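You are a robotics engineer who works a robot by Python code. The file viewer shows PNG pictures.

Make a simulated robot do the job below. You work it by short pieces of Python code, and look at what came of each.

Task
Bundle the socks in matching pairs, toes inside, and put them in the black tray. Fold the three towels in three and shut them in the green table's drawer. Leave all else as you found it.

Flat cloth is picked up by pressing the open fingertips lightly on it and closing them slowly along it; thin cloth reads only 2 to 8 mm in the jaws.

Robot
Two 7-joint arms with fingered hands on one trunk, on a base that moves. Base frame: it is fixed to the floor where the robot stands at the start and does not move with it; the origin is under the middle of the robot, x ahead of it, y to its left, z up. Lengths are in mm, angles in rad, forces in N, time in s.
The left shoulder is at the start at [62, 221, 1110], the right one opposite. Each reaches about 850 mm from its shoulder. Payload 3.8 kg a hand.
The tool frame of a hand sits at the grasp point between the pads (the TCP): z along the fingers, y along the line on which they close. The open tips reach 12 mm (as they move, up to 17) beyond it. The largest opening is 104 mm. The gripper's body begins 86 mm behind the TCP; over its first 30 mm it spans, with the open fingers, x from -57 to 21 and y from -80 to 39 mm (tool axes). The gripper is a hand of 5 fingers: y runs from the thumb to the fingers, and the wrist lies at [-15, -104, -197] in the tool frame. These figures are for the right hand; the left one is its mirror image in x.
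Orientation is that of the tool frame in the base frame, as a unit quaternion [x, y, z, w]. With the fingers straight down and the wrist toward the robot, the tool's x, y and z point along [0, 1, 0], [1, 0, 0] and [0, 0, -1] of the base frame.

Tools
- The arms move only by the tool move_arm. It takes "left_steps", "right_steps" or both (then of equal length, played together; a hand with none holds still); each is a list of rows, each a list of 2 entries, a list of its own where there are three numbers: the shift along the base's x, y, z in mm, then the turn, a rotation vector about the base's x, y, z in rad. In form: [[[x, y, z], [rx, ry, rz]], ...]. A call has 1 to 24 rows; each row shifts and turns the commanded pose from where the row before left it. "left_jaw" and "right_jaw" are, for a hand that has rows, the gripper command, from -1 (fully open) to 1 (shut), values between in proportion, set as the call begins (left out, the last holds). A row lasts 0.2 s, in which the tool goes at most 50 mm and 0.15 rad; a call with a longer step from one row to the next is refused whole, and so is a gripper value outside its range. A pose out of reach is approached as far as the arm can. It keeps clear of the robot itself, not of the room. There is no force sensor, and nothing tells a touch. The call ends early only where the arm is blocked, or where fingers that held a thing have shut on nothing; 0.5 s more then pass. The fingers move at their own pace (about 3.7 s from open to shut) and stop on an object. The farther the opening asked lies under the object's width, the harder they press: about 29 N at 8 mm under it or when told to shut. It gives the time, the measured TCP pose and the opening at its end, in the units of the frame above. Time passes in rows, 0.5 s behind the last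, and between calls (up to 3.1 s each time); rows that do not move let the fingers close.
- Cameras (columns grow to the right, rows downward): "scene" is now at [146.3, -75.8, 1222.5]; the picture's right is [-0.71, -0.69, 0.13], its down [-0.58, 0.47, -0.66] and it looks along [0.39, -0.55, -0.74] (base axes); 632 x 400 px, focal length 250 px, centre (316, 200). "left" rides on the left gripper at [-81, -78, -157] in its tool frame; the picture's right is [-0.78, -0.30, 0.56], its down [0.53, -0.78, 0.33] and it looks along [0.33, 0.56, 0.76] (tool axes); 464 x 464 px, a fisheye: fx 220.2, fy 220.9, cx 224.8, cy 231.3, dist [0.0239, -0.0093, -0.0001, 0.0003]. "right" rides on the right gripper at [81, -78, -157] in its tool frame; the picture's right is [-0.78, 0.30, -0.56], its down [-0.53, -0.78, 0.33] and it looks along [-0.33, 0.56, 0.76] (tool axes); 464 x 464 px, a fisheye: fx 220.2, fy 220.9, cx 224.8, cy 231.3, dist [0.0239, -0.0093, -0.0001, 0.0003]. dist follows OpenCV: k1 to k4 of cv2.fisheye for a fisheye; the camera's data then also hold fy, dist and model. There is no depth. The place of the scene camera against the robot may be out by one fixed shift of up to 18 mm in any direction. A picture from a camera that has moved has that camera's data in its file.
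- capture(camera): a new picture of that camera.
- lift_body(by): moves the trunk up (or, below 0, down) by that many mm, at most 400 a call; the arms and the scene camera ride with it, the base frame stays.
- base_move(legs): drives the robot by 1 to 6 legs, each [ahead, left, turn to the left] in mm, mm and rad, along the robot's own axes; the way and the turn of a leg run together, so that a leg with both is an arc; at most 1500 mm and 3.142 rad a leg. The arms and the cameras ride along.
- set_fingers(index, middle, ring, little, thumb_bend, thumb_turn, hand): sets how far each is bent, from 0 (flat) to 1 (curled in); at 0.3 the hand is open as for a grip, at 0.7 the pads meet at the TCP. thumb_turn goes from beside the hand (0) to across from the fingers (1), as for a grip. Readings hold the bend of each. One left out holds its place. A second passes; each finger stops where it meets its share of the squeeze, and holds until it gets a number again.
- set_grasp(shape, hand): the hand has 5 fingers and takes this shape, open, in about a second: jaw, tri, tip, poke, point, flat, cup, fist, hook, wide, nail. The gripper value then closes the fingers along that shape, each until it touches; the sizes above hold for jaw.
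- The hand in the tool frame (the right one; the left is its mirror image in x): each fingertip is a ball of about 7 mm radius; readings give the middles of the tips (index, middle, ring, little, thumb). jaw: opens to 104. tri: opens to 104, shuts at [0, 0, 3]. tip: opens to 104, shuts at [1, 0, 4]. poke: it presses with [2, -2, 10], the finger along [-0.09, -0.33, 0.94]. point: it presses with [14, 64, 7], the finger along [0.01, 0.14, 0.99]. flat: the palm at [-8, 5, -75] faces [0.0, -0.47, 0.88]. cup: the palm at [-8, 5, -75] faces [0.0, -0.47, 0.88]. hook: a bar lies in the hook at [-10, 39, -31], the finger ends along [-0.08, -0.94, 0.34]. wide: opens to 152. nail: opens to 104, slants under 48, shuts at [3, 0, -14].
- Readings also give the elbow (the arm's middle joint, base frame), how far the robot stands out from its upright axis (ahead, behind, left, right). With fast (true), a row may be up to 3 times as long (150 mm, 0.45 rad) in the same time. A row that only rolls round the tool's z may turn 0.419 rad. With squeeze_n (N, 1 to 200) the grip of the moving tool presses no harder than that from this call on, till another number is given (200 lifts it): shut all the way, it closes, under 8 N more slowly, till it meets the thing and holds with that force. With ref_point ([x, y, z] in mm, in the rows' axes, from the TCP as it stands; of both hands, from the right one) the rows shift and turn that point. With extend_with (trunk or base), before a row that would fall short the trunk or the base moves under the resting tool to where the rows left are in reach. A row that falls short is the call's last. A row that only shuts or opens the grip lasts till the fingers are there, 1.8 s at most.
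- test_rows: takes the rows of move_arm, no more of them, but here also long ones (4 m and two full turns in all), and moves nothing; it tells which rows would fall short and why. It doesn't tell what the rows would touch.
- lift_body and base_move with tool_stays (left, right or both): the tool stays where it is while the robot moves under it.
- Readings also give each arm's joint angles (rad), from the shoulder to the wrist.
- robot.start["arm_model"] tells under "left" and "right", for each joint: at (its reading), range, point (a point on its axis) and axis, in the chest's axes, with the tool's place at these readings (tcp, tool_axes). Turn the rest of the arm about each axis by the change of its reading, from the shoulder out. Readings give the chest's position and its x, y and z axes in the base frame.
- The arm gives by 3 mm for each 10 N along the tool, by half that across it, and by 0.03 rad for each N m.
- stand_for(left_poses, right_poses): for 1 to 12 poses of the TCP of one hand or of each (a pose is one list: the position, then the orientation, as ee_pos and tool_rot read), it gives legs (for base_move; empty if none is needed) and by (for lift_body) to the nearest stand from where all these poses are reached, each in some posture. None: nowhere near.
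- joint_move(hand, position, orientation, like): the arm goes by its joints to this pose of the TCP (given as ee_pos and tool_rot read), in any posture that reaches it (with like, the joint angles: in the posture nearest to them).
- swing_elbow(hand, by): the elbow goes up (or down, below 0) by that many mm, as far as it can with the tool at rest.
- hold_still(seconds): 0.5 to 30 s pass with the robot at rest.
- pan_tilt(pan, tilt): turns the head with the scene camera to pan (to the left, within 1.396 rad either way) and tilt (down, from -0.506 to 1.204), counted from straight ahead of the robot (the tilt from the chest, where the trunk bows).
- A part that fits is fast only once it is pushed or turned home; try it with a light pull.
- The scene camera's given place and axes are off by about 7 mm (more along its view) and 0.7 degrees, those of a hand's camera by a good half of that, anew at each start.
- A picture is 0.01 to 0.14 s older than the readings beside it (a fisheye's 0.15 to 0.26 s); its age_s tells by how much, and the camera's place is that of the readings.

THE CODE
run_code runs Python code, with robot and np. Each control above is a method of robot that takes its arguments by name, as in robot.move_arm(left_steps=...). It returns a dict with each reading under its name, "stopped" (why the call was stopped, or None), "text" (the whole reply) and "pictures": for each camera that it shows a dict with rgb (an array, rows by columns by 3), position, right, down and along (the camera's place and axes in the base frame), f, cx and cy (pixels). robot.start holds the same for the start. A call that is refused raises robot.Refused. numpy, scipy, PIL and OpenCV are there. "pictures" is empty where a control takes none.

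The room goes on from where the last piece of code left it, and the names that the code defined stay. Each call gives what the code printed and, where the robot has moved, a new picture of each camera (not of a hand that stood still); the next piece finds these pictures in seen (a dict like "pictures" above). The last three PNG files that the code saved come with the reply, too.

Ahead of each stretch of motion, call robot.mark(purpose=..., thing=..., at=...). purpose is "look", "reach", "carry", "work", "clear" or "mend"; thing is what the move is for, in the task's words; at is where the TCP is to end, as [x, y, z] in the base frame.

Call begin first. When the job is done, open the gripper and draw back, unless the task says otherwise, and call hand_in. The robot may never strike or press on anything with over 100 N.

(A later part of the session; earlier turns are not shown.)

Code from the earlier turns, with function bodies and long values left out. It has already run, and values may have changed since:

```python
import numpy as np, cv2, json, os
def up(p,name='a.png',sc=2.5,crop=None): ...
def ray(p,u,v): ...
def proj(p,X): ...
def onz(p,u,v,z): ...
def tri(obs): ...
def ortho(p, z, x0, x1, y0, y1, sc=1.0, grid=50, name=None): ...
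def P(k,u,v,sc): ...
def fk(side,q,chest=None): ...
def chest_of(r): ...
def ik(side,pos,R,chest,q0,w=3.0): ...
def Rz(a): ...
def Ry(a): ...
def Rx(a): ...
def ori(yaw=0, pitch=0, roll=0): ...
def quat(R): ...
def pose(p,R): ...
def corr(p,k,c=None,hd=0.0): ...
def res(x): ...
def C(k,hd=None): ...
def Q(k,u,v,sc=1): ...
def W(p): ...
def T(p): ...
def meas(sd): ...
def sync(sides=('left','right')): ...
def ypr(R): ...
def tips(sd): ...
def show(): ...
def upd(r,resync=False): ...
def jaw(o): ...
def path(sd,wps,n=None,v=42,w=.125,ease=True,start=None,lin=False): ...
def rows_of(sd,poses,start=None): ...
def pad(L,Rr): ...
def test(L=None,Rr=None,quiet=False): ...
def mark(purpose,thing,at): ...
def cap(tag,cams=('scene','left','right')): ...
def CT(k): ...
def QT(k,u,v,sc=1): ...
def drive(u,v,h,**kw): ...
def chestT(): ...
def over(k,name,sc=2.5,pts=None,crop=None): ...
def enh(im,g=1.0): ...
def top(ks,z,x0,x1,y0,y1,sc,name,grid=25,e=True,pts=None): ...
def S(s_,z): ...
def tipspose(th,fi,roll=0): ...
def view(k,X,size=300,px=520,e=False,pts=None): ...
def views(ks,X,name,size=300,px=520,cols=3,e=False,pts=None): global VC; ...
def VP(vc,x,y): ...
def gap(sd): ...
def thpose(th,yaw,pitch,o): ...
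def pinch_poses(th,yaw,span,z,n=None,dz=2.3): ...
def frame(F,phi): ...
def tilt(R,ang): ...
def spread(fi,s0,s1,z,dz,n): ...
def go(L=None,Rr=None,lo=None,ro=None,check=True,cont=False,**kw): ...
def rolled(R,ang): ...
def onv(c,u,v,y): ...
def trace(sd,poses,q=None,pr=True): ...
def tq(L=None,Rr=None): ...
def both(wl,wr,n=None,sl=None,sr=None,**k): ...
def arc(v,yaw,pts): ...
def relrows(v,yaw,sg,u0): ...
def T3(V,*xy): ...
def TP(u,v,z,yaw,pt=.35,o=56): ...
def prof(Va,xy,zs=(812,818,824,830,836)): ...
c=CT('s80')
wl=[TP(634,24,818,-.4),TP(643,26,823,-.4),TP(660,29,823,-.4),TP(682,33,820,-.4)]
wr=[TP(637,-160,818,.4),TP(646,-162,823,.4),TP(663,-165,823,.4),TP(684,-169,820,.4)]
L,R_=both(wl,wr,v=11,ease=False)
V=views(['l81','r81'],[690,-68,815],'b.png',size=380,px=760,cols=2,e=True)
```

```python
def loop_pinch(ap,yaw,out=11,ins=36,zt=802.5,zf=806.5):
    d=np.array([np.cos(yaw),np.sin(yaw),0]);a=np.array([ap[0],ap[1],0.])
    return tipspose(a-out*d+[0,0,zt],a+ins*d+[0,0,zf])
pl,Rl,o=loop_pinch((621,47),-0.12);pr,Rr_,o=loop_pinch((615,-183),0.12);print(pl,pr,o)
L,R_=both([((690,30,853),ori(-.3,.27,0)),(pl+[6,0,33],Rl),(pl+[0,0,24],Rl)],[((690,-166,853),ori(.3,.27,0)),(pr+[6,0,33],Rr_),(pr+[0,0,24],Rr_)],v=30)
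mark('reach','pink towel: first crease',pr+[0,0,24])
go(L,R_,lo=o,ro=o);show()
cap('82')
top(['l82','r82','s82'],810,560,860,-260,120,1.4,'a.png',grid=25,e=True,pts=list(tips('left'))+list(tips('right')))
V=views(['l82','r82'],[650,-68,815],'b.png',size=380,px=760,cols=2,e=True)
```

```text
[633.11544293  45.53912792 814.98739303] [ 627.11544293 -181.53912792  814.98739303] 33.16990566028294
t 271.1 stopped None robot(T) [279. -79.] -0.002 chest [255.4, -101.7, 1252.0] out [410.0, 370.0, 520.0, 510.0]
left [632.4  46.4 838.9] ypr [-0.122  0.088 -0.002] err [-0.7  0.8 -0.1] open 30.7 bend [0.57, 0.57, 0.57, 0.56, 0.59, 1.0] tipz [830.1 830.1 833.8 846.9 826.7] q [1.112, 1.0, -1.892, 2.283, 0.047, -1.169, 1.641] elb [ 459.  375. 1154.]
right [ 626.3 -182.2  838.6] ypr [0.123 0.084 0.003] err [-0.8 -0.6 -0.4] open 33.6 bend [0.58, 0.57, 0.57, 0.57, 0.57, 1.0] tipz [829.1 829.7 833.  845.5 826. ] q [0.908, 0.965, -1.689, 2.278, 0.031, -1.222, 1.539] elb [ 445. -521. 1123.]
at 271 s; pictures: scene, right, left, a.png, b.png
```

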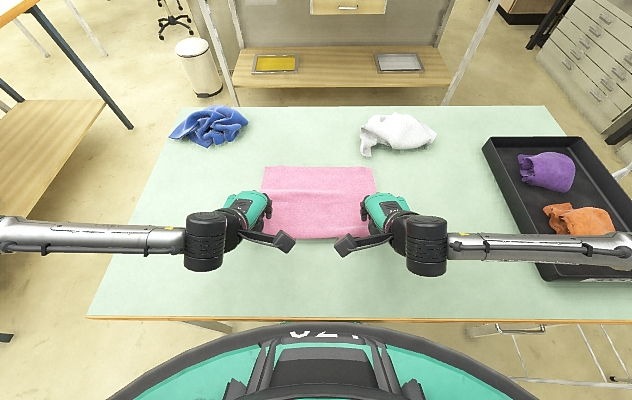

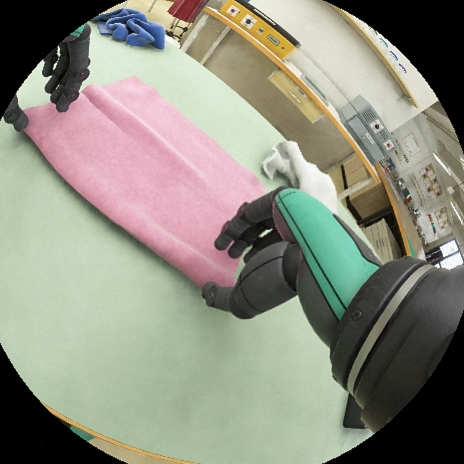

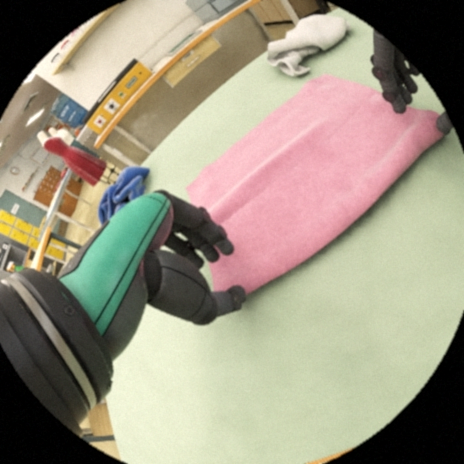

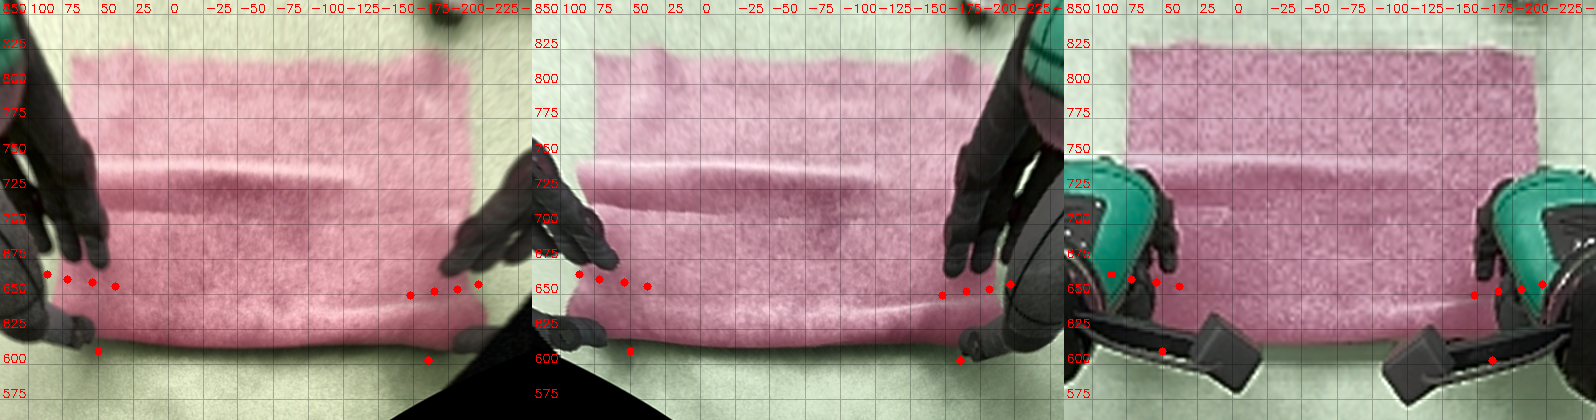

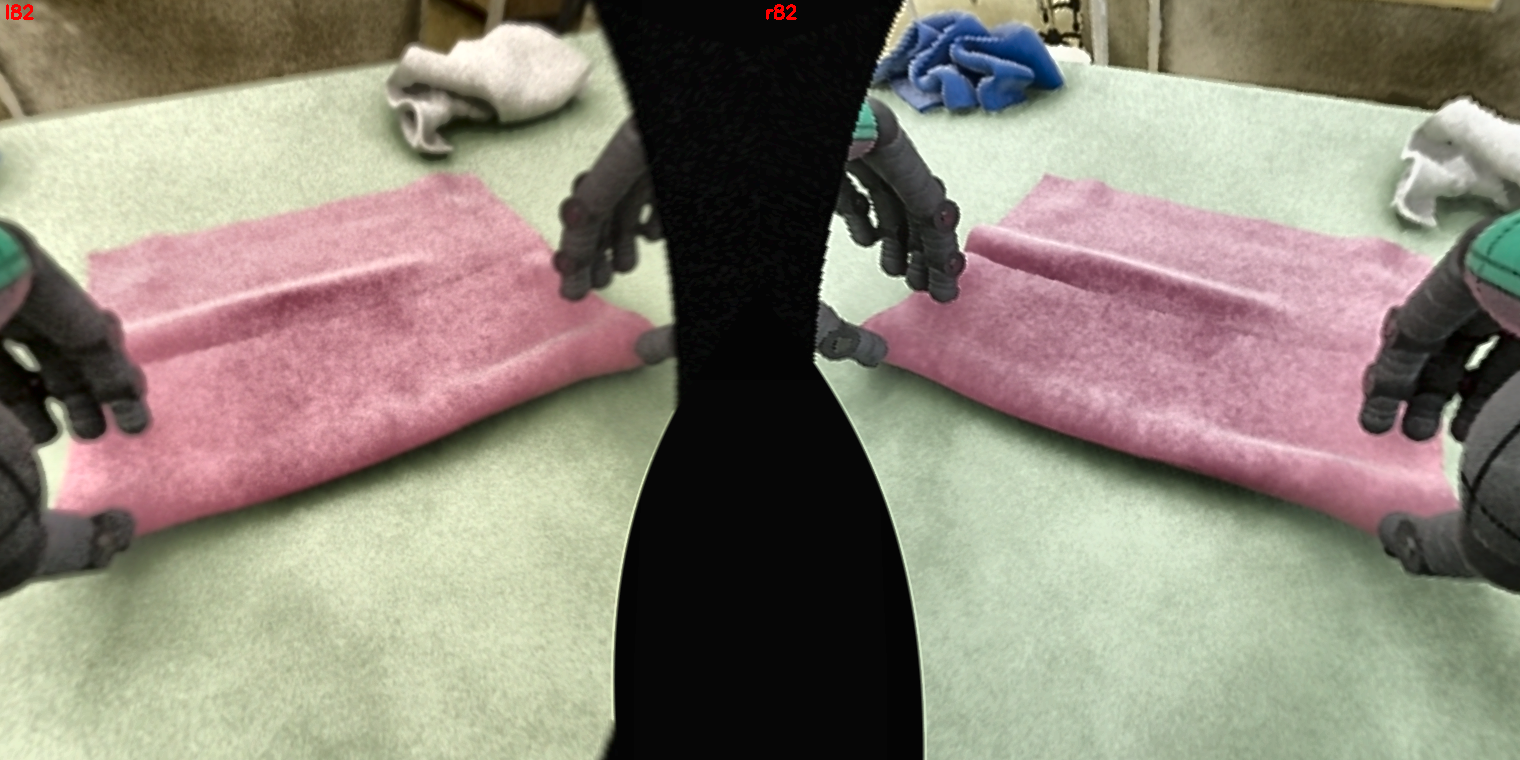

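```python
def loop_close(ap,yaw,out=11,ins=36,zt=802.5,zf=806.5,share=.5,n=None,end=18):
    n=n or int(np.ceil((out+ins-14)/5.6));res=[]
    for i in range(1,n+1):
        c=(out+ins-end)*i/n
        p,R,_=loop_pinch(ap,yaw,out-c*share,ins-c*(1-share),zt,zf);res.append((p,R))
    return res
apl,apr=(618,46),(615,-182)
pl,Rl,o=loop_pinch(apl,-0.12);pr,Rr_,o=loop_pinch(apr,0.12)
mark('reach','pink towel: first crease',pr)
L,R_=both([(pl+[0,0,8],Rl),(pl,Rl)],[(pr+[0,0,8],Rr_),(pr,Rr_)],n=3,ease=False)
go(L,R_);show()
cl,cr=loop_close(apl,-.12),loop_close(apr,.12)
go(cl+[cl[-1]]*2,cr+[cr[-1]]*2,lo=0,ro=0);show();print(gap('left'),gap('right'))
cap('83')
views(['l83','r83'],[635,46,812],'a.png',size=170,px=600,cols=2,e=True)
views(['r83','l83'],[630,-182,812],'b.png',size=170,px=600,cols=2,e=True)
```

```text
t 272.2 stopped None robot(T) [279. -79.] -0.002 chest [254.6, -101.7, 1252.1] out [410.0, 370.0, 520.0, 500.0]
left [629.8  44.9 817. ] ypr [-0.122  0.093 -0.003] err [-0.4  0.3  2. ] open 31.0 bend [0.57, 0.57, 0.57, 0.56, 0.59, 1.0] tipz [808.3 808.3 812.  825.1 804.7] q [1.059, 0.97, -1.899, 2.225, -0.014, -1.148, 1.672] elb [ 460.  369. 1142.]
right [ 627.1 -181.2  815.7] ypr [0.123 0.086 0.003] err [-0.  -0.7  0.7] open 33.6 bend [0.58, 0.57, 0.57, 0.57, 0.57, 1.0] tipz [806.2 806.8 810.1 822.7 803. ] q [0.869, 0.935, -1.7, 2.211, -0.017, -1.187, 1.562] elb [ 444. -515. 1113.]
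t 274.3 stopped None robot(T) [279. -79.] -0.003 chest [254.6, -102.1, 1251.1] out [390.0, 370.0, 520.0, 500.0]
left [629.7  43.8 818.7] ypr [-0.123  0.226 -0.003] err [ 0.  -0.8  3.8] open 0.0 bend [0.67, 0.68, 0.72, 0.72, 0.7, 1.0] tipz [808.  808.7 811.4 824.1 806.8] q [1.014, 0.97, -1.943, 2.234, -0.244, -1.19, 1.778] elb [ 453.  370. 1134.]
right [ 626.2 -180.3  817.2] ypr [0.125 0.217 0.004] err [-0.5  0.3  2.3] open 0.0 bend [0.67, 0.69, 0.71, 0.72, 0.7, 1.0] tipz [807.2 808.2 810.2 823.5 804.7] q [0.805, 0.942, -1.726, 2.22, -0.253, -1.203, 1.653] elb [ 433. -516. 1105.]
15.3 16.9
at 275 s; pictures: scene, right, left, a.png, b.png
```

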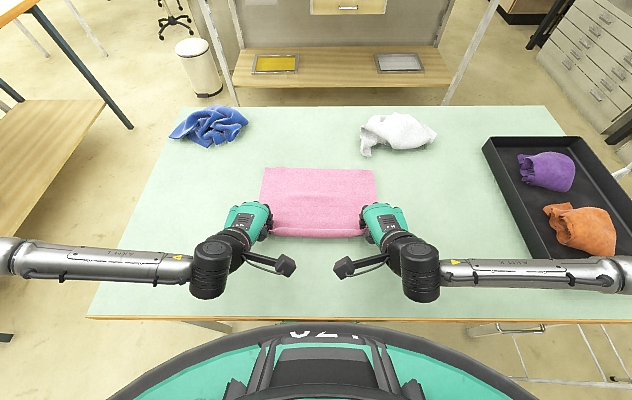

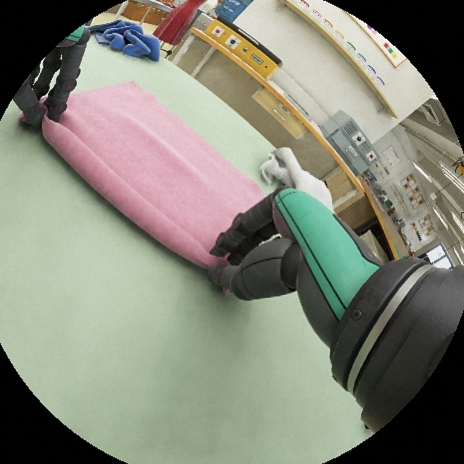

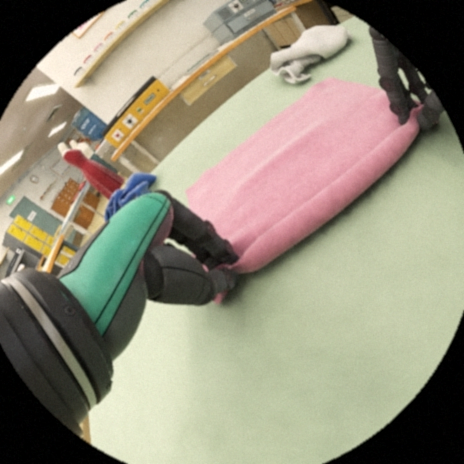

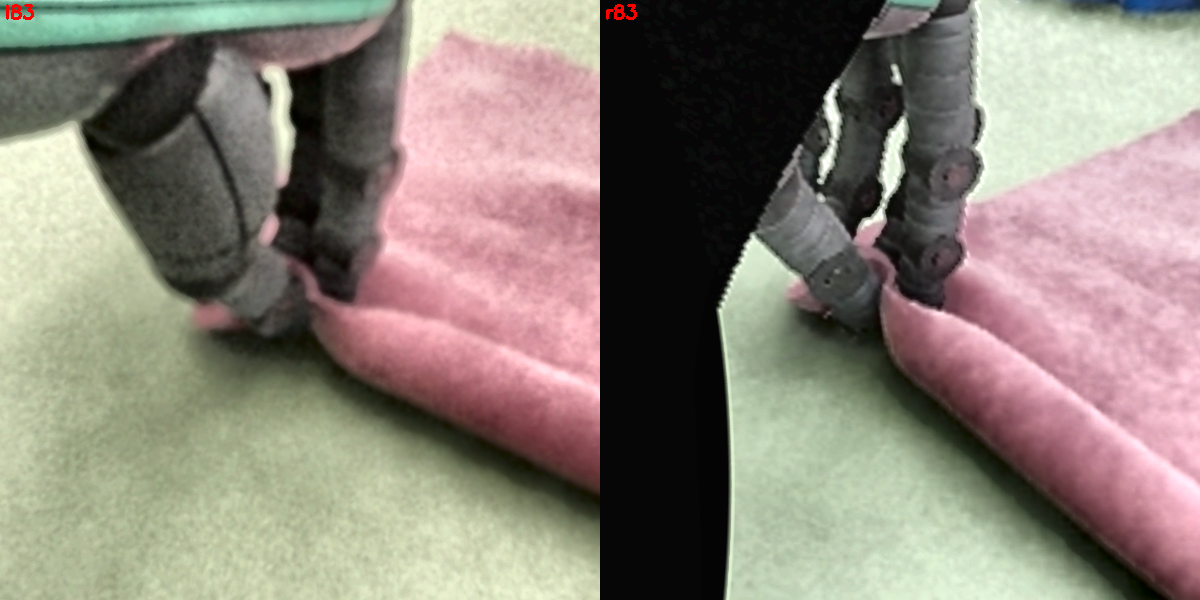

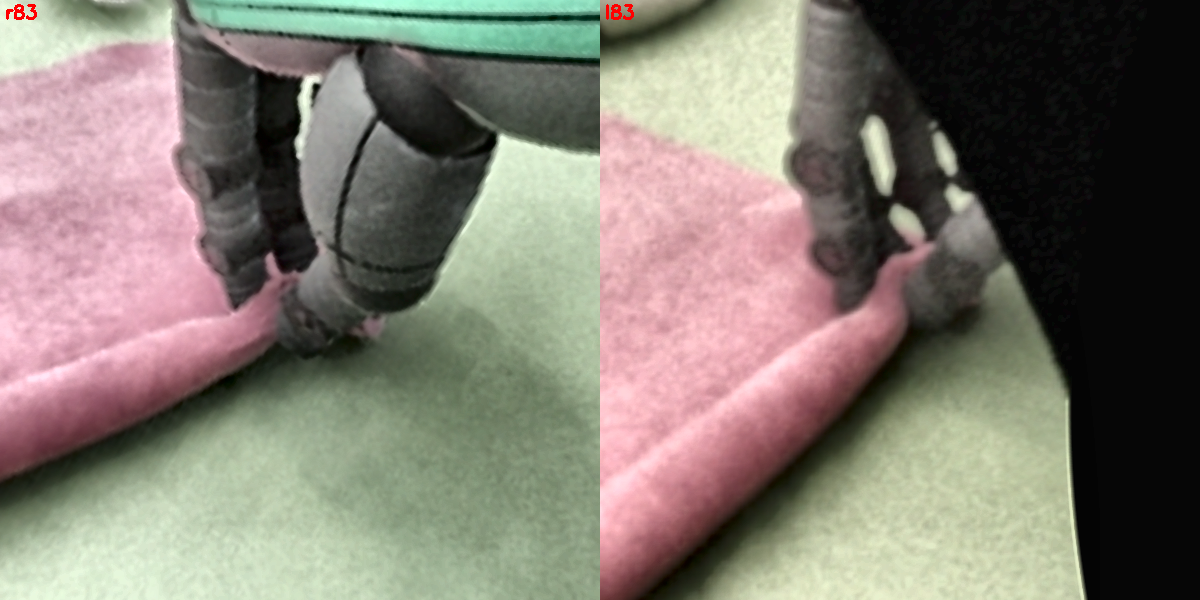

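```python
def arc2(v,yaw,pts,du=0): return [((u+du,v,z),ori(yaw,t,0)) for u,z,t in pts]
pts=[(632,840,.18),(650,866,.08),(685,883,-.08),(725,886,-.26),(765,872,-.45),(790,850,-.58),(798,834,-.62)]
mark('work','pink towel: second fold',[797,-182,834])
L,R_=both(arc2(45,-.12,pts,1),arc2(-182,.12,pts,-1),v=24,w=.1)
go(L,R_);show();print(gap('left'),gap('right'))
cap('84')
top(['s84'],810,640,900,-300,160,2.4,'a.png',grid=25,e=True)
V=views(['l84','r84'],[780,-68,815],'b.png',size=380,px=760,cols=2,e=True)
```

```text
t 277.8 stopped None robot(T) [279. -79.] -0.002 chest [255.5, -101.7, 1252.3] out [610.0, 370.0, 380.0, 370.0]
left [799.3  44.2 834.6] ypr [-0.125 -0.614 -0.004] err [ 0.3 -0.8  0.6] open 0.0 bend [0.67, 0.7, 0.72, 0.72, 0.7, 1.0] tipz [819.3 819.4 827.1 836.5 828.7] q [1.319, 0.4, -1.674, 1.049, 1.419, -1.216, 0.572] elb [ 572.  231. 1165.]
right [ 796.7 -181.9  834.5] ypr [ 0.126 -0.619  0.004] err [-0.3  0.1  0.5] open 0.0 bend [0.66, 0.7, 0.71, 0.71, 0.7, 1.0] tipz [817.4 819.8 826.6 835.9 827.1] q [1.208, 0.36, -1.464, 1.035, 1.244, -1.316, 0.567] elb [ 564. -373. 1140.]
14.8 13.3
at 278 s; pictures: scene, right, left, a.png, b.png
```

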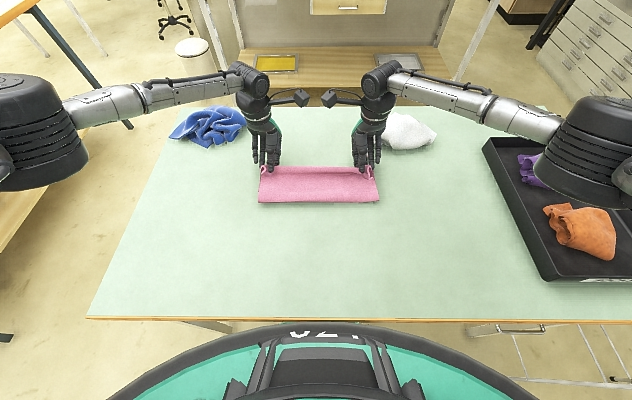

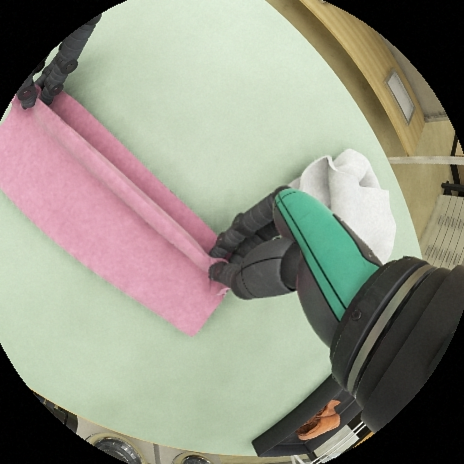

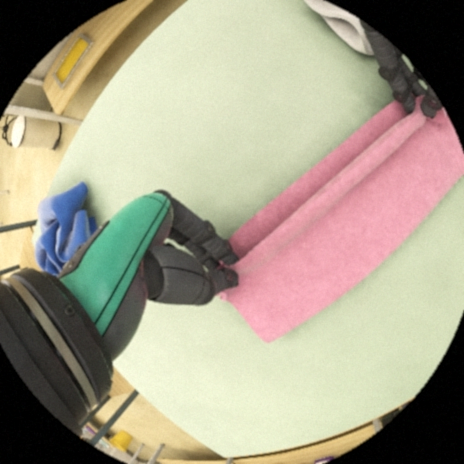

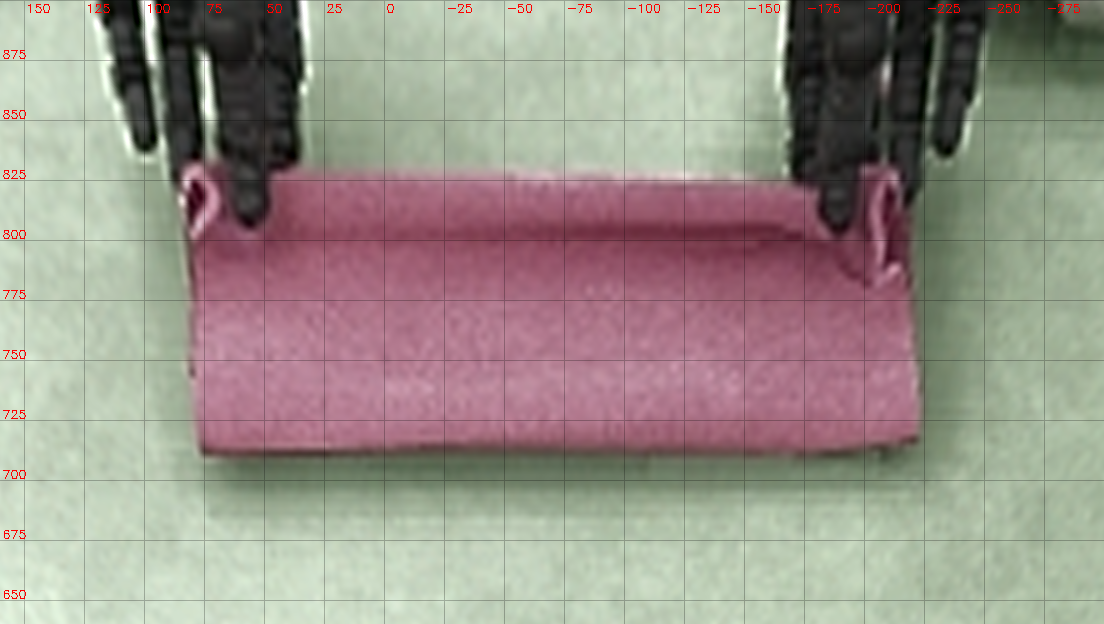

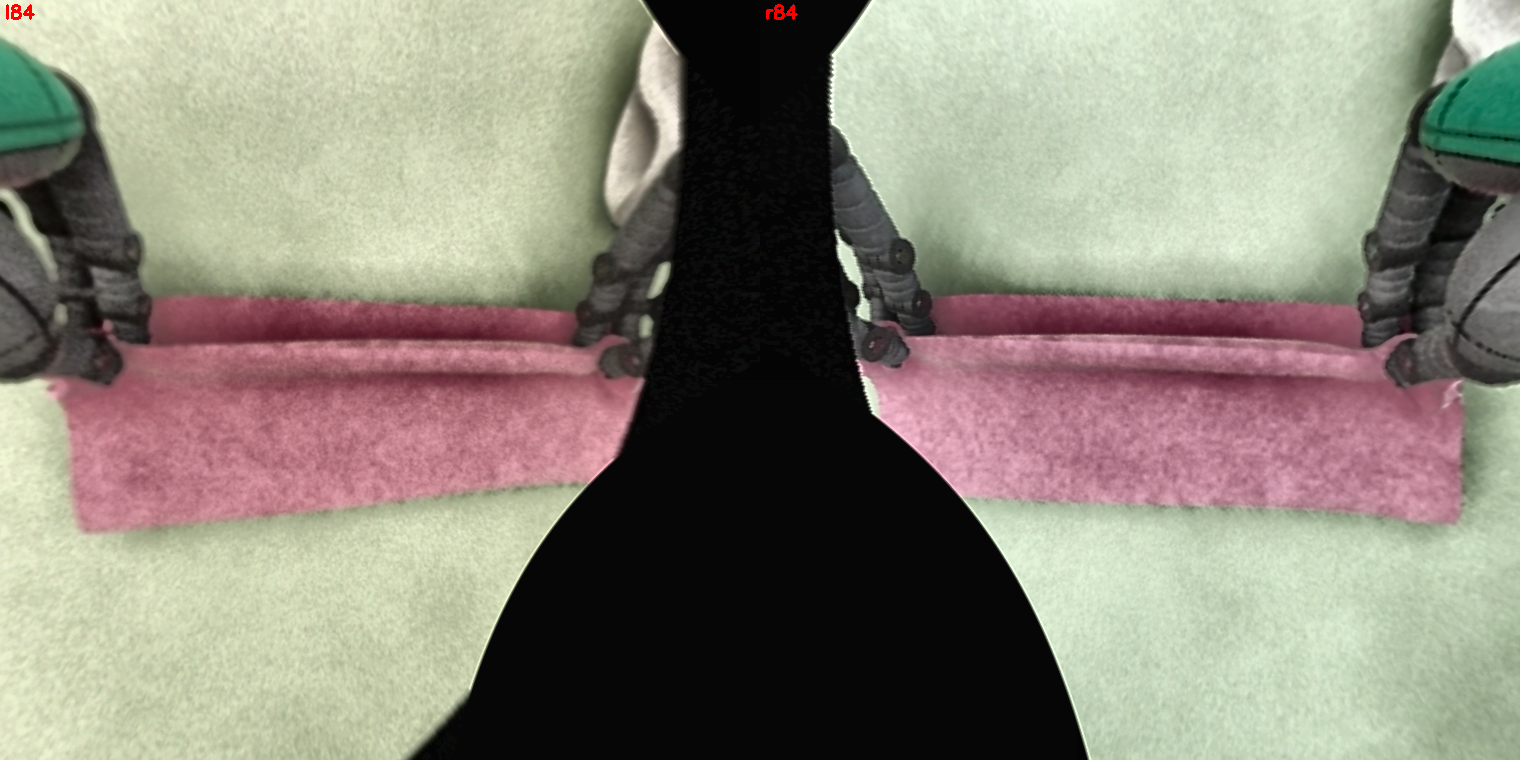

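```python
mark('work','pink towel: second fold',[804,-182,831])
L,R_=both(arc2(45,-.12,[(805,831,-.68)],1),arc2(-182,.12,[(805,831,-.68)],-1),n=1)
go(L,R_)
mark('clear','pink towel',[850,-182,880])
pts=[(805,831,-.68),(806,831,-.68),(809,831,-.66),(820,832,-.6),(836,838,-.48),(846,856,-.38),(848,876,-.3),(846,886,-.26)]
f=lambda v,yaw,du:[(np.array(p,float),R) for p,R in arc2(v,yaw,pts,du)]
go(f(45,-.12,1),f(-182,.12,-1),lo=20,ro=20,cont=True);show()
cap('85')
top(['s85'],810,640,900,-300,160,2.4,'a.png',grid=25,e=True)
V=views(['l85','r85'],[770,-68,815],'b.png',size=400,px=760,cols=2,e=True)
```

```text
t 281.4 stopped None robot(T) [279. -79.] -0.002 chest [255.3, -101.7, 1251.9] out [630.0, 370.0, 420.0, 410.0]
left [846.5  45.5 886.1] ypr [-0.123 -0.26   0.002] err [-0.5  0.5  0.1] open 22.1 bend [0.62, 0.62, 0.63, 0.62, 0.61, 1.0] tipz [871.2 871.  874.4 886.3 880.9] q [1.424, 0.565, -1.71, 1.353, 1.169, -1.016, 0.812] elb [ 561.  276. 1195.]
right [ 844.4 -182.4  886. ] ypr [ 0.117 -0.262  0.001] err [-0.6 -0.4  0. ] open 21.1 bend [0.62, 0.62, 0.62, 0.62, 0.62, 1.0] tipz [870.9 871.4 875.1 886.  880.8] q [1.271, 0.529, -1.48, 1.34, 1.028, -1.133, 0.78] elb [ 555. -420. 1161.]
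at 281 s; pictures: scene, right, left, a.png, b.png
```

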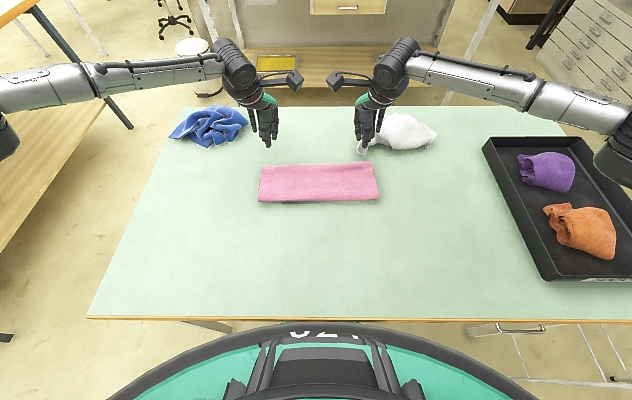

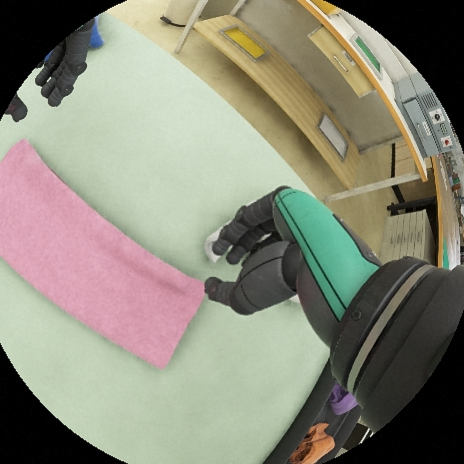

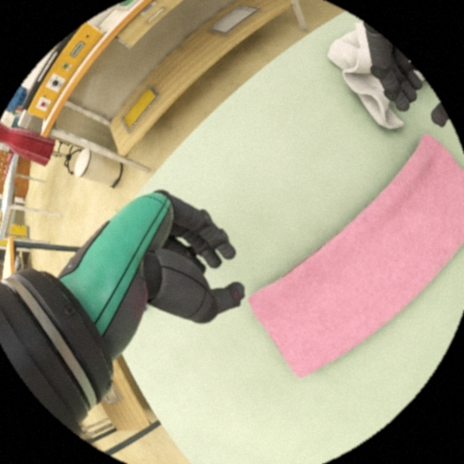

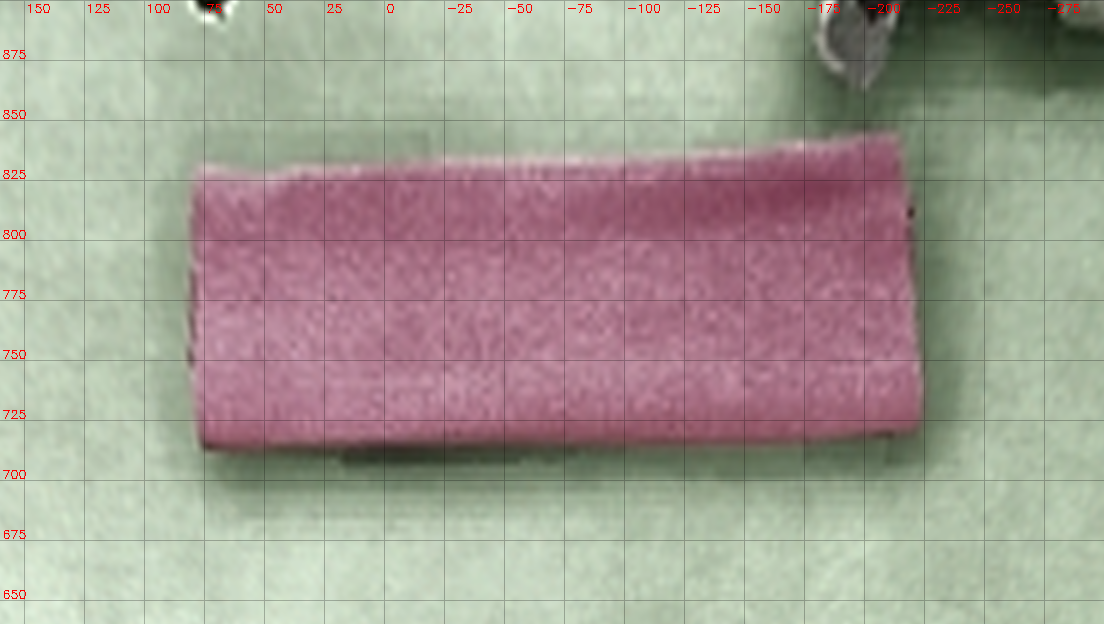

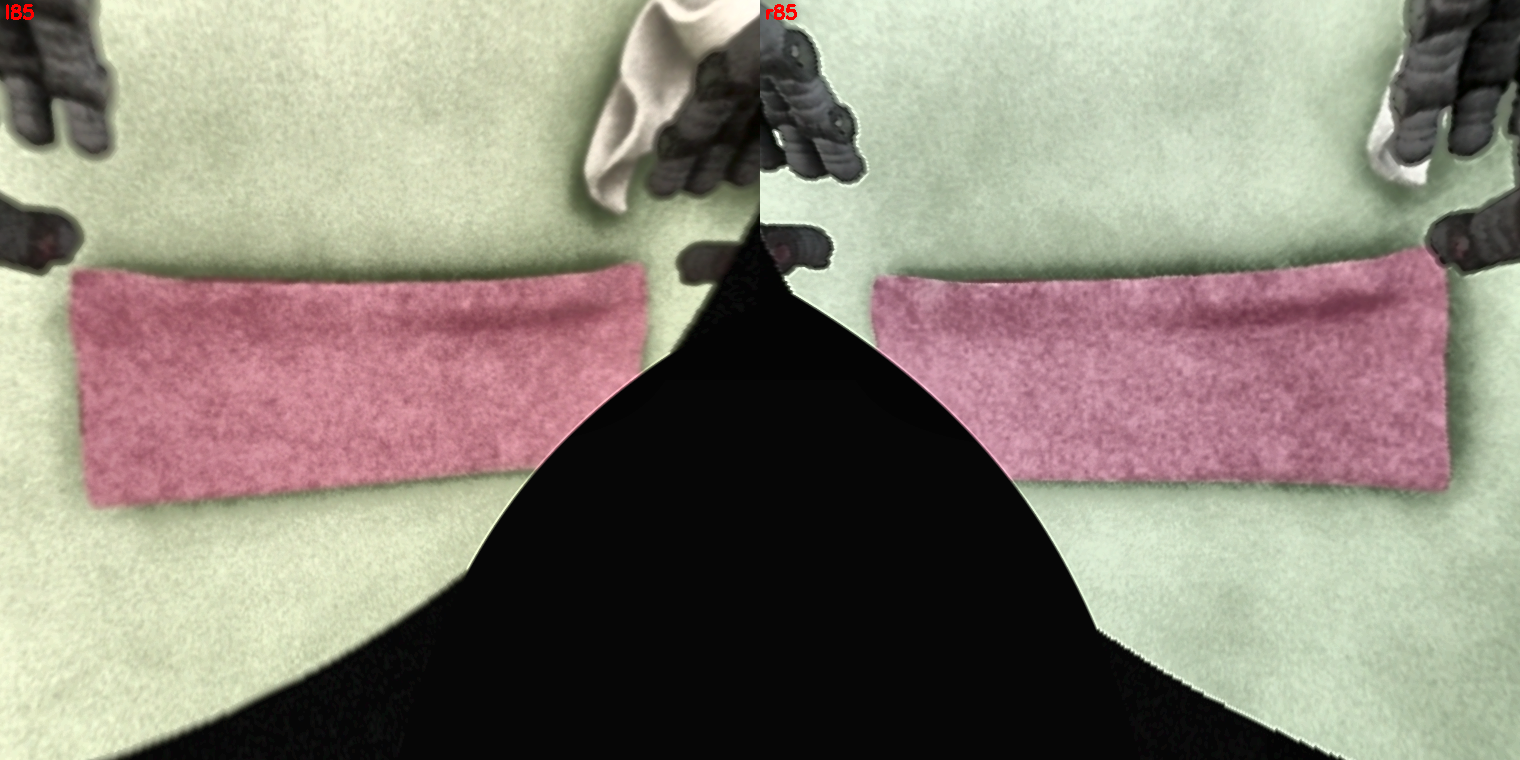

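```python
mark('reach','drawer handle',[400,-515,720])
drive(70,-90,0)
upd(robot.pan_tilt(pan=-0.55,tilt=0.9));show()
cap('86')
over('s86','a.png',sc=2.2,pts=[np.array(p,float) for p in[(439,-480,690),(439,-587,690),(471,-333,658),(471,-733,658),(451,-333,800),(451,-808,800)]])
```

```text
t 284.5 stopped None robot(T) [ 72. -87.] -0.003 chest [47.4, -91.6, 1251.6] out [630.0, 370.0, 420.0, 410.0]
left [639.   36.4 886.2] ypr [-0.121 -0.262 -0.   ] err [-2.8 -0.5  2.3] open 22.1 bend [0.62, 0.62, 0.63, 0.62, 0.61, 1.0] tipz [871.3 871.1 874.4 886.2 881.1] q [1.424, 0.564, -1.709, 1.349, 1.175, -1.018, 0.806] elb [ 353.  266. 1195.]
right [ 637.1 -191.8  885.9] ypr [ 0.12  -0.262  0.001] err [-2.7 -0.4  2.1] open 21.1 bend [0.62, 0.62, 0.62, 0.62, 0.62, 1.0] tipz [870.8 871.3 875.  885.9 880.7] q [1.271, 0.529, -1.48, 1.342, 1.028, -1.133, 0.78] elb [ 348. -430. 1161.]
at 285 s; pictures: scene, right, left, a.png
```

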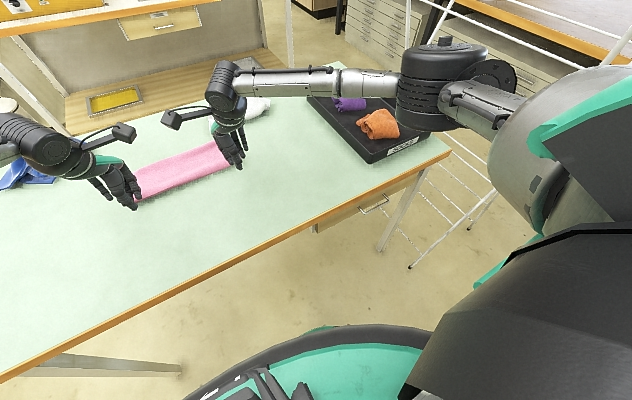

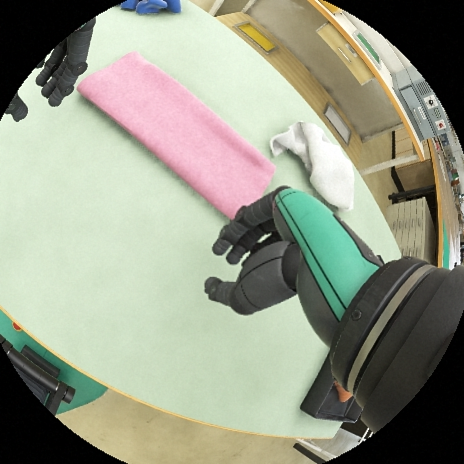

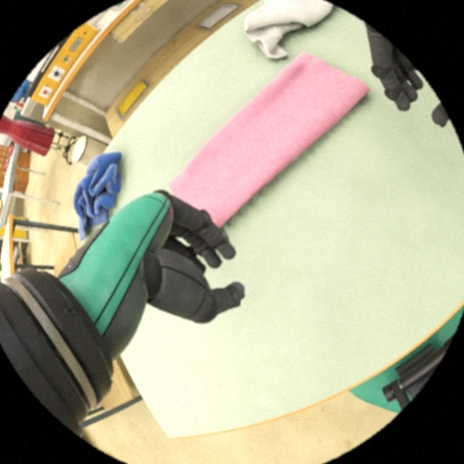

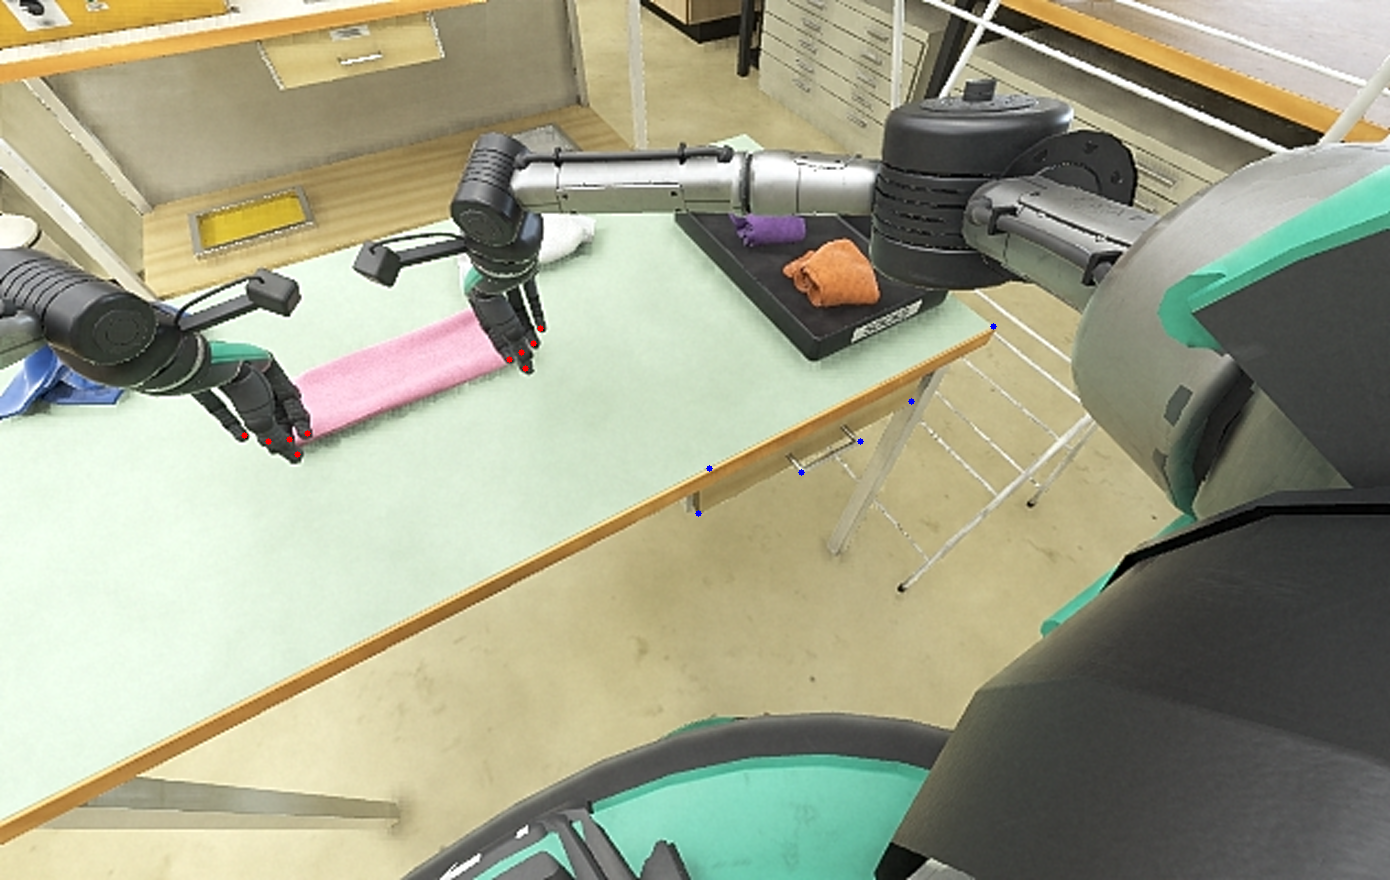

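```python
sync();ch=chestT()
Rh=ori(0,1.0,0)
wr=[((520,-340,880),ori(.05,.25,0)),((410,-470,845),ori(0,.7,0)),((378,-512,770),ori(0,.95,0)),((385,-515,722),Rh)]
R_=path('right',wr,v=45)
full=R_+path('right',[((442,-515,688),Rh),((150,-515,688),Rh)],start=R_[-1])
print(test(None,full));trace('right',full[::3])
```

```text
test: every row is in reach
True
[ 624. -209.  886.] [ 0.11 -0.2  -0.  ] [ 1.25  0.64 -1.49  1.49  0.95 -1.1   0.86] 0.0
[ 547. -306.  882.] [ 0.07  0.13 -0.  ] [ 1.02  1.17 -1.48  2.05  0.36 -0.88  1.26] 0.1
[ 463. -407.  869.] [ 0.03  0.47 -0.  ] [ 0.81  1.56 -1.69  2.21 -0.73 -0.76  2.12] 0.2
[ 390. -494.  817.] [0.   0.82 0.  ] [ 0.57  1.45 -1.9   1.8  -1.43 -1.31  2.78] 0.1
[ 385. -515.  722.] [0. 1. 0.] [ 0.2   1.   -1.6   1.13 -1.54 -1.52  3.  ] 4.0
[ 413. -515.  688.] [0. 1. 0.] [ 0.19  0.88 -1.5   0.96 -1.57 -1.42  3.  ] 15.7
[ 288. -515.  688.] [0. 1. 0.] [-0.02  0.91 -1.55  1.   -1.57 -1.67  3.  ] 14.0
[ 171. -515.  688.] [0. 1. 0.] [-0.22  0.86 -1.57  0.93 -1.57 -1.87  3.  ] 21.3
at 285 s; pictures: scene
```

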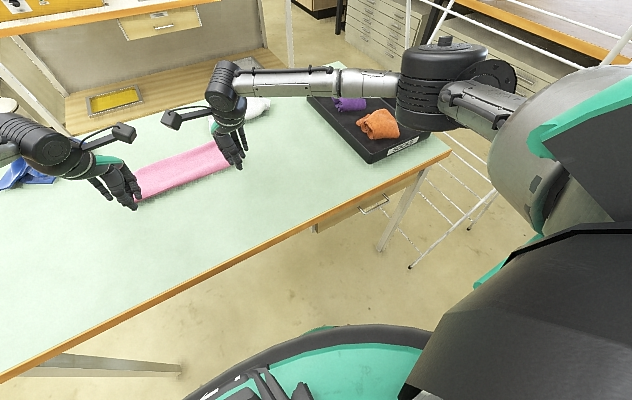

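```python
mark('reach','drawer handle',[385,-515,722])
go(None,R_,ro=44);show()
cap('87')
V=views(['r87','s87'],[445,-533,692],'a.png',size=240,px=750,cols=2,e=True,pts=[np.array(p,float) for p in[(439,-480,690),(439,-587,690)]])
```

```text
t 288.8 stopped None robot(T) [ 72. -87.] -0.003 chest [47.2, -91.5, 1251.1] out [630.0, 370.0, 420.0, 490.0]
left [638.9  36.5 886.4] ypr [-0.121 -0.262 -0.   ] err [-0.1  0.2  0.2] open 22.1 bend [0.62, 0.62, 0.63, 0.62, 0.61, 1.0] tipz [871.5 871.3 874.6 886.4 881.3] q [1.426, 0.564, -1.709, 1.349, 1.175, -1.018, 0.808] elb [ 353.  266. 1195.]
right [ 384.5 -514.3  722.1] ypr [0.003 1.006 0.   ] err [-0.5  0.7  0.1] open 43.4 bend [0.53, 0.53, 0.53, 0.53, 0.54, 1.0] tipz [737.1 738.5 739.4 748.9 687.7] q [-0.407, 0.225, 0.403, 1.1, -0.279, 1.028, 0.545] elb [  -4. -384.  984.]
at 289 s; pictures: scene, right, a.png
```

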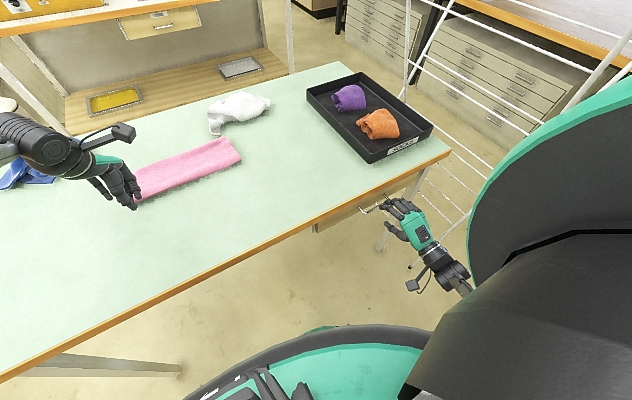

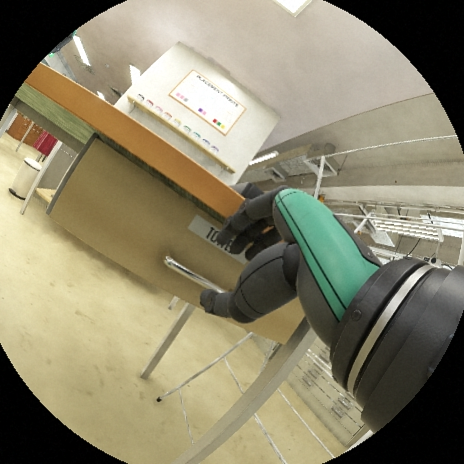

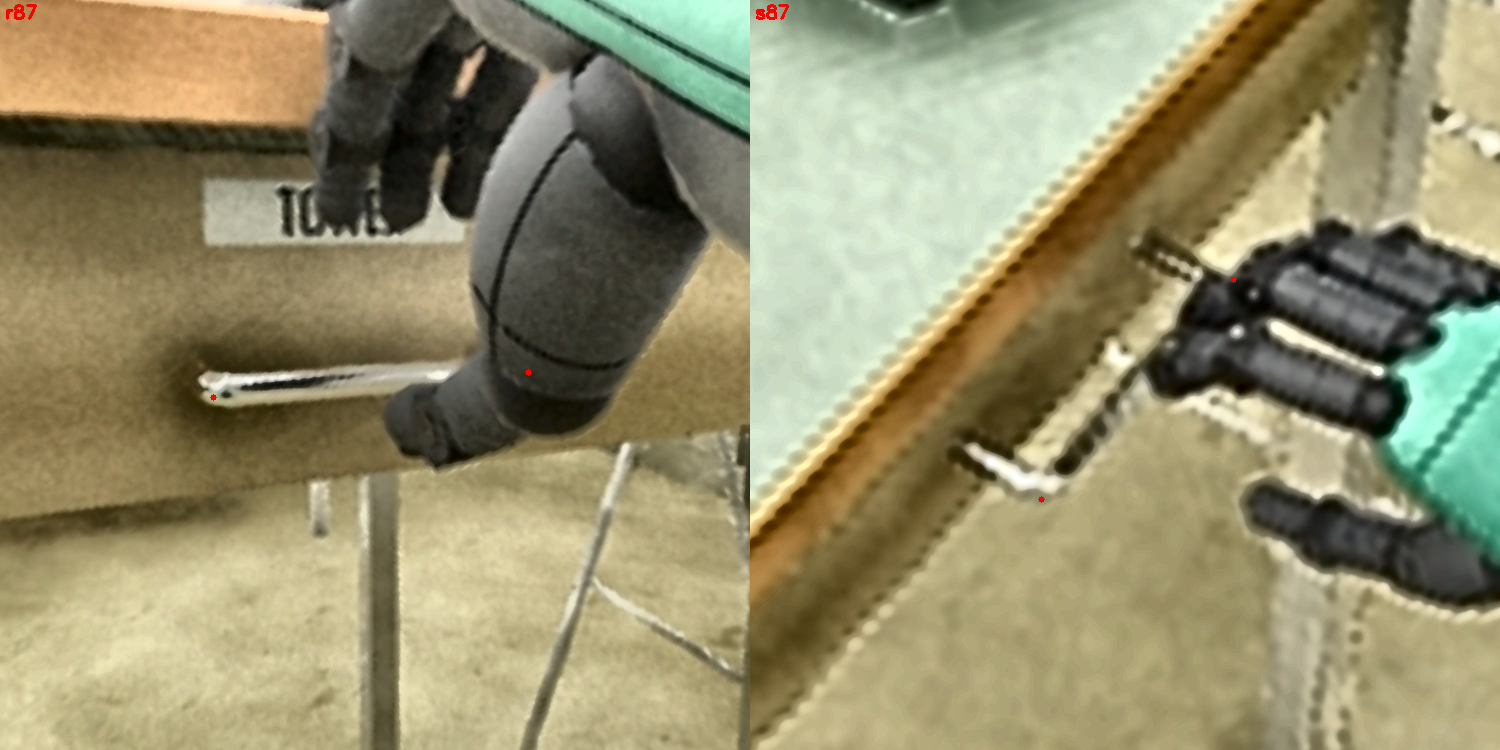

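```python
print(T3(V,(215,391),(1045,485)),T3(V,(207,381),(958,451)))
def onu(c,x,y,u):
    a=onz(c,x,y,0);o_=np.array(c['position']);return o_+(a-o_)*(u-o_[0])/(a[0]-o_[0])
for xy in((215,391),(440,374)): print(onu(*VP(V,*xy),440).round(1))
for xy in((207,381),(100,510),(100,145),(100,115)): print(onu(*VP(V,*xy),472).round(1))
print(onu(*VP(V,100,115),452).round(1))
print(onz(*VP(V,1145,245),692),onz(*VP(V,958,451),692),onz(*VP(V,1045,485),692))
```

```text
(array([ 440.2, -482.1,  692.1]), [1.4, 1.4]) (array([ 472.6, -482.9,  687.7]), [1.9, 1.9])
[ 440.  -480.8  691.6]
[ 440.  -553.9  691.6]
[ 472.  -484.6  688.6]
[ 472.  -448.8  649. ]
[ 472.  -455.3  762.6]
[ 472.  -455.8  771.3]
[ 452.  -454.2  768.9]
[ 470.51078987 -581.06683596  692.        ] [ 470.32437779 -478.50350389  692.        ] [ 440.44868433 -483.77755444  692.        ]
at 289 s; pictures: none, as the robot has not moved
```

```python
G=np.array([444,-518,688.])
mark('reach','drawer handle',G)
go(None,path('right',[(G,Rh)],n=4),ro=30);show()
go(None,[(G,Rh)]*2,ro=0);show()
mark('work','drawer: pull open',G-[150,0,0])
go(None,path('right',[(G-[150,0,0],Rh)],v=22),ro=0);show()
cap('88')
over('s88','a.png',sc=3,crop=(230,120,520,340))
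```

```text
t 290.1 stopped None robot(T) [ 72. -87.] -0.003 chest [47.0, -91.5, 1251.1] out [630.0, 370.0, 420.0, 500.0]
left [638.8  36.3 886.4] ypr [-0.121 -0.262 -0.   ] err [-0.3 -0.   0.2] open 22.1 bend [0.62, 0.62, 0.63, 0.62, 0.61, 1.0] tipz [871.5 871.3 874.6 886.4 881.3] q [1.426, 0.564, -1.709, 1.349, 1.175, -1.018, 0.808] elb [ 353.  266. 1195.]
right [ 442.9 -518.1  688.6] ypr [1.000e-03 1.005e+00 2.000e-03] err [-1.1 -0.1  0.6] open 27.6 bend [0.6, 0.6, 0.58, 0.58, 0.59, 1.0] tipz [696.3 696.2 700.6 708.9 663.1] q [-0.113, 0.279, 0.34, 0.721, -0.3, 1.11, 0.49] elb [  79. -398.  971.]
t 292.0 stopped None robot(T) [ 73. -87.] -0.003 chest [48.6, -92.3, 1251.2] out [630.0, 370.0, 420.0, 500.0]
left [639.6  36.1 885.6] ypr [-0.12  -0.264  0.001] err [ 0.5 -0.2 -0.6] open 22.1 bend [0.62, 0.62, 0.63, 0.62, 0.61, 1.0] tipz [870.6 870.4 873.8 885.6 880.5] q [1.426, 0.564, -1.709, 1.349, 1.175, -1.018, 0.808] elb [ 353.  266. 1195.]
right [ 445.1 -517.7  686.8] ypr [ 0.005  1.    -0.002] err [ 1.1  0.3 -1.2] open 0.0 bend [0.7, 0.73, 0.72, 0.7, 0.71, 1.0] tipz [678.8 679.2 678.7 692.3 676. ] q [-0.106, 0.281, 0.339, 0.712, -0.302, 1.11, 0.487] elb [  81. -398.  971.]
t 294.2 stopped None robot(T) [ 72. -87.] -0.003 chest [48.3, -91.8, 1251.2] out [630.0, 370.0, 420.0, 500.0]
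left [639.3  36.5 885.8] ypr [-0.12  -0.264  0.001] err [ 0.3  0.1 -0.4] open 22.1 bend [0.62, 0.62, 0.63, 0.62, 0.61, 1.0] tipz [870.8 870.6 874.  885.8 880.7] q [1.426, 0.564, -1.709, 1.349, 1.175, -1.018, 0.808] elb [ 353.  266. 1195.]
right [ 296.6 -517.1  687.1] ypr [ 0.009  1.001 -0.005] err [ 2.6  0.9 -0.9] open 0.0 bend [0.7, 0.73, 0.72, 0.7, 0.71, 1.0] tipz [679.1 677.8 679.  692.7 676.3] q [-0.442, 0.241, 0.408, 0.853, -0.234, 1.29, 0.483] elb [ -12. -389.  989.]
at 294 s; pictures: scene, right, a.png
```

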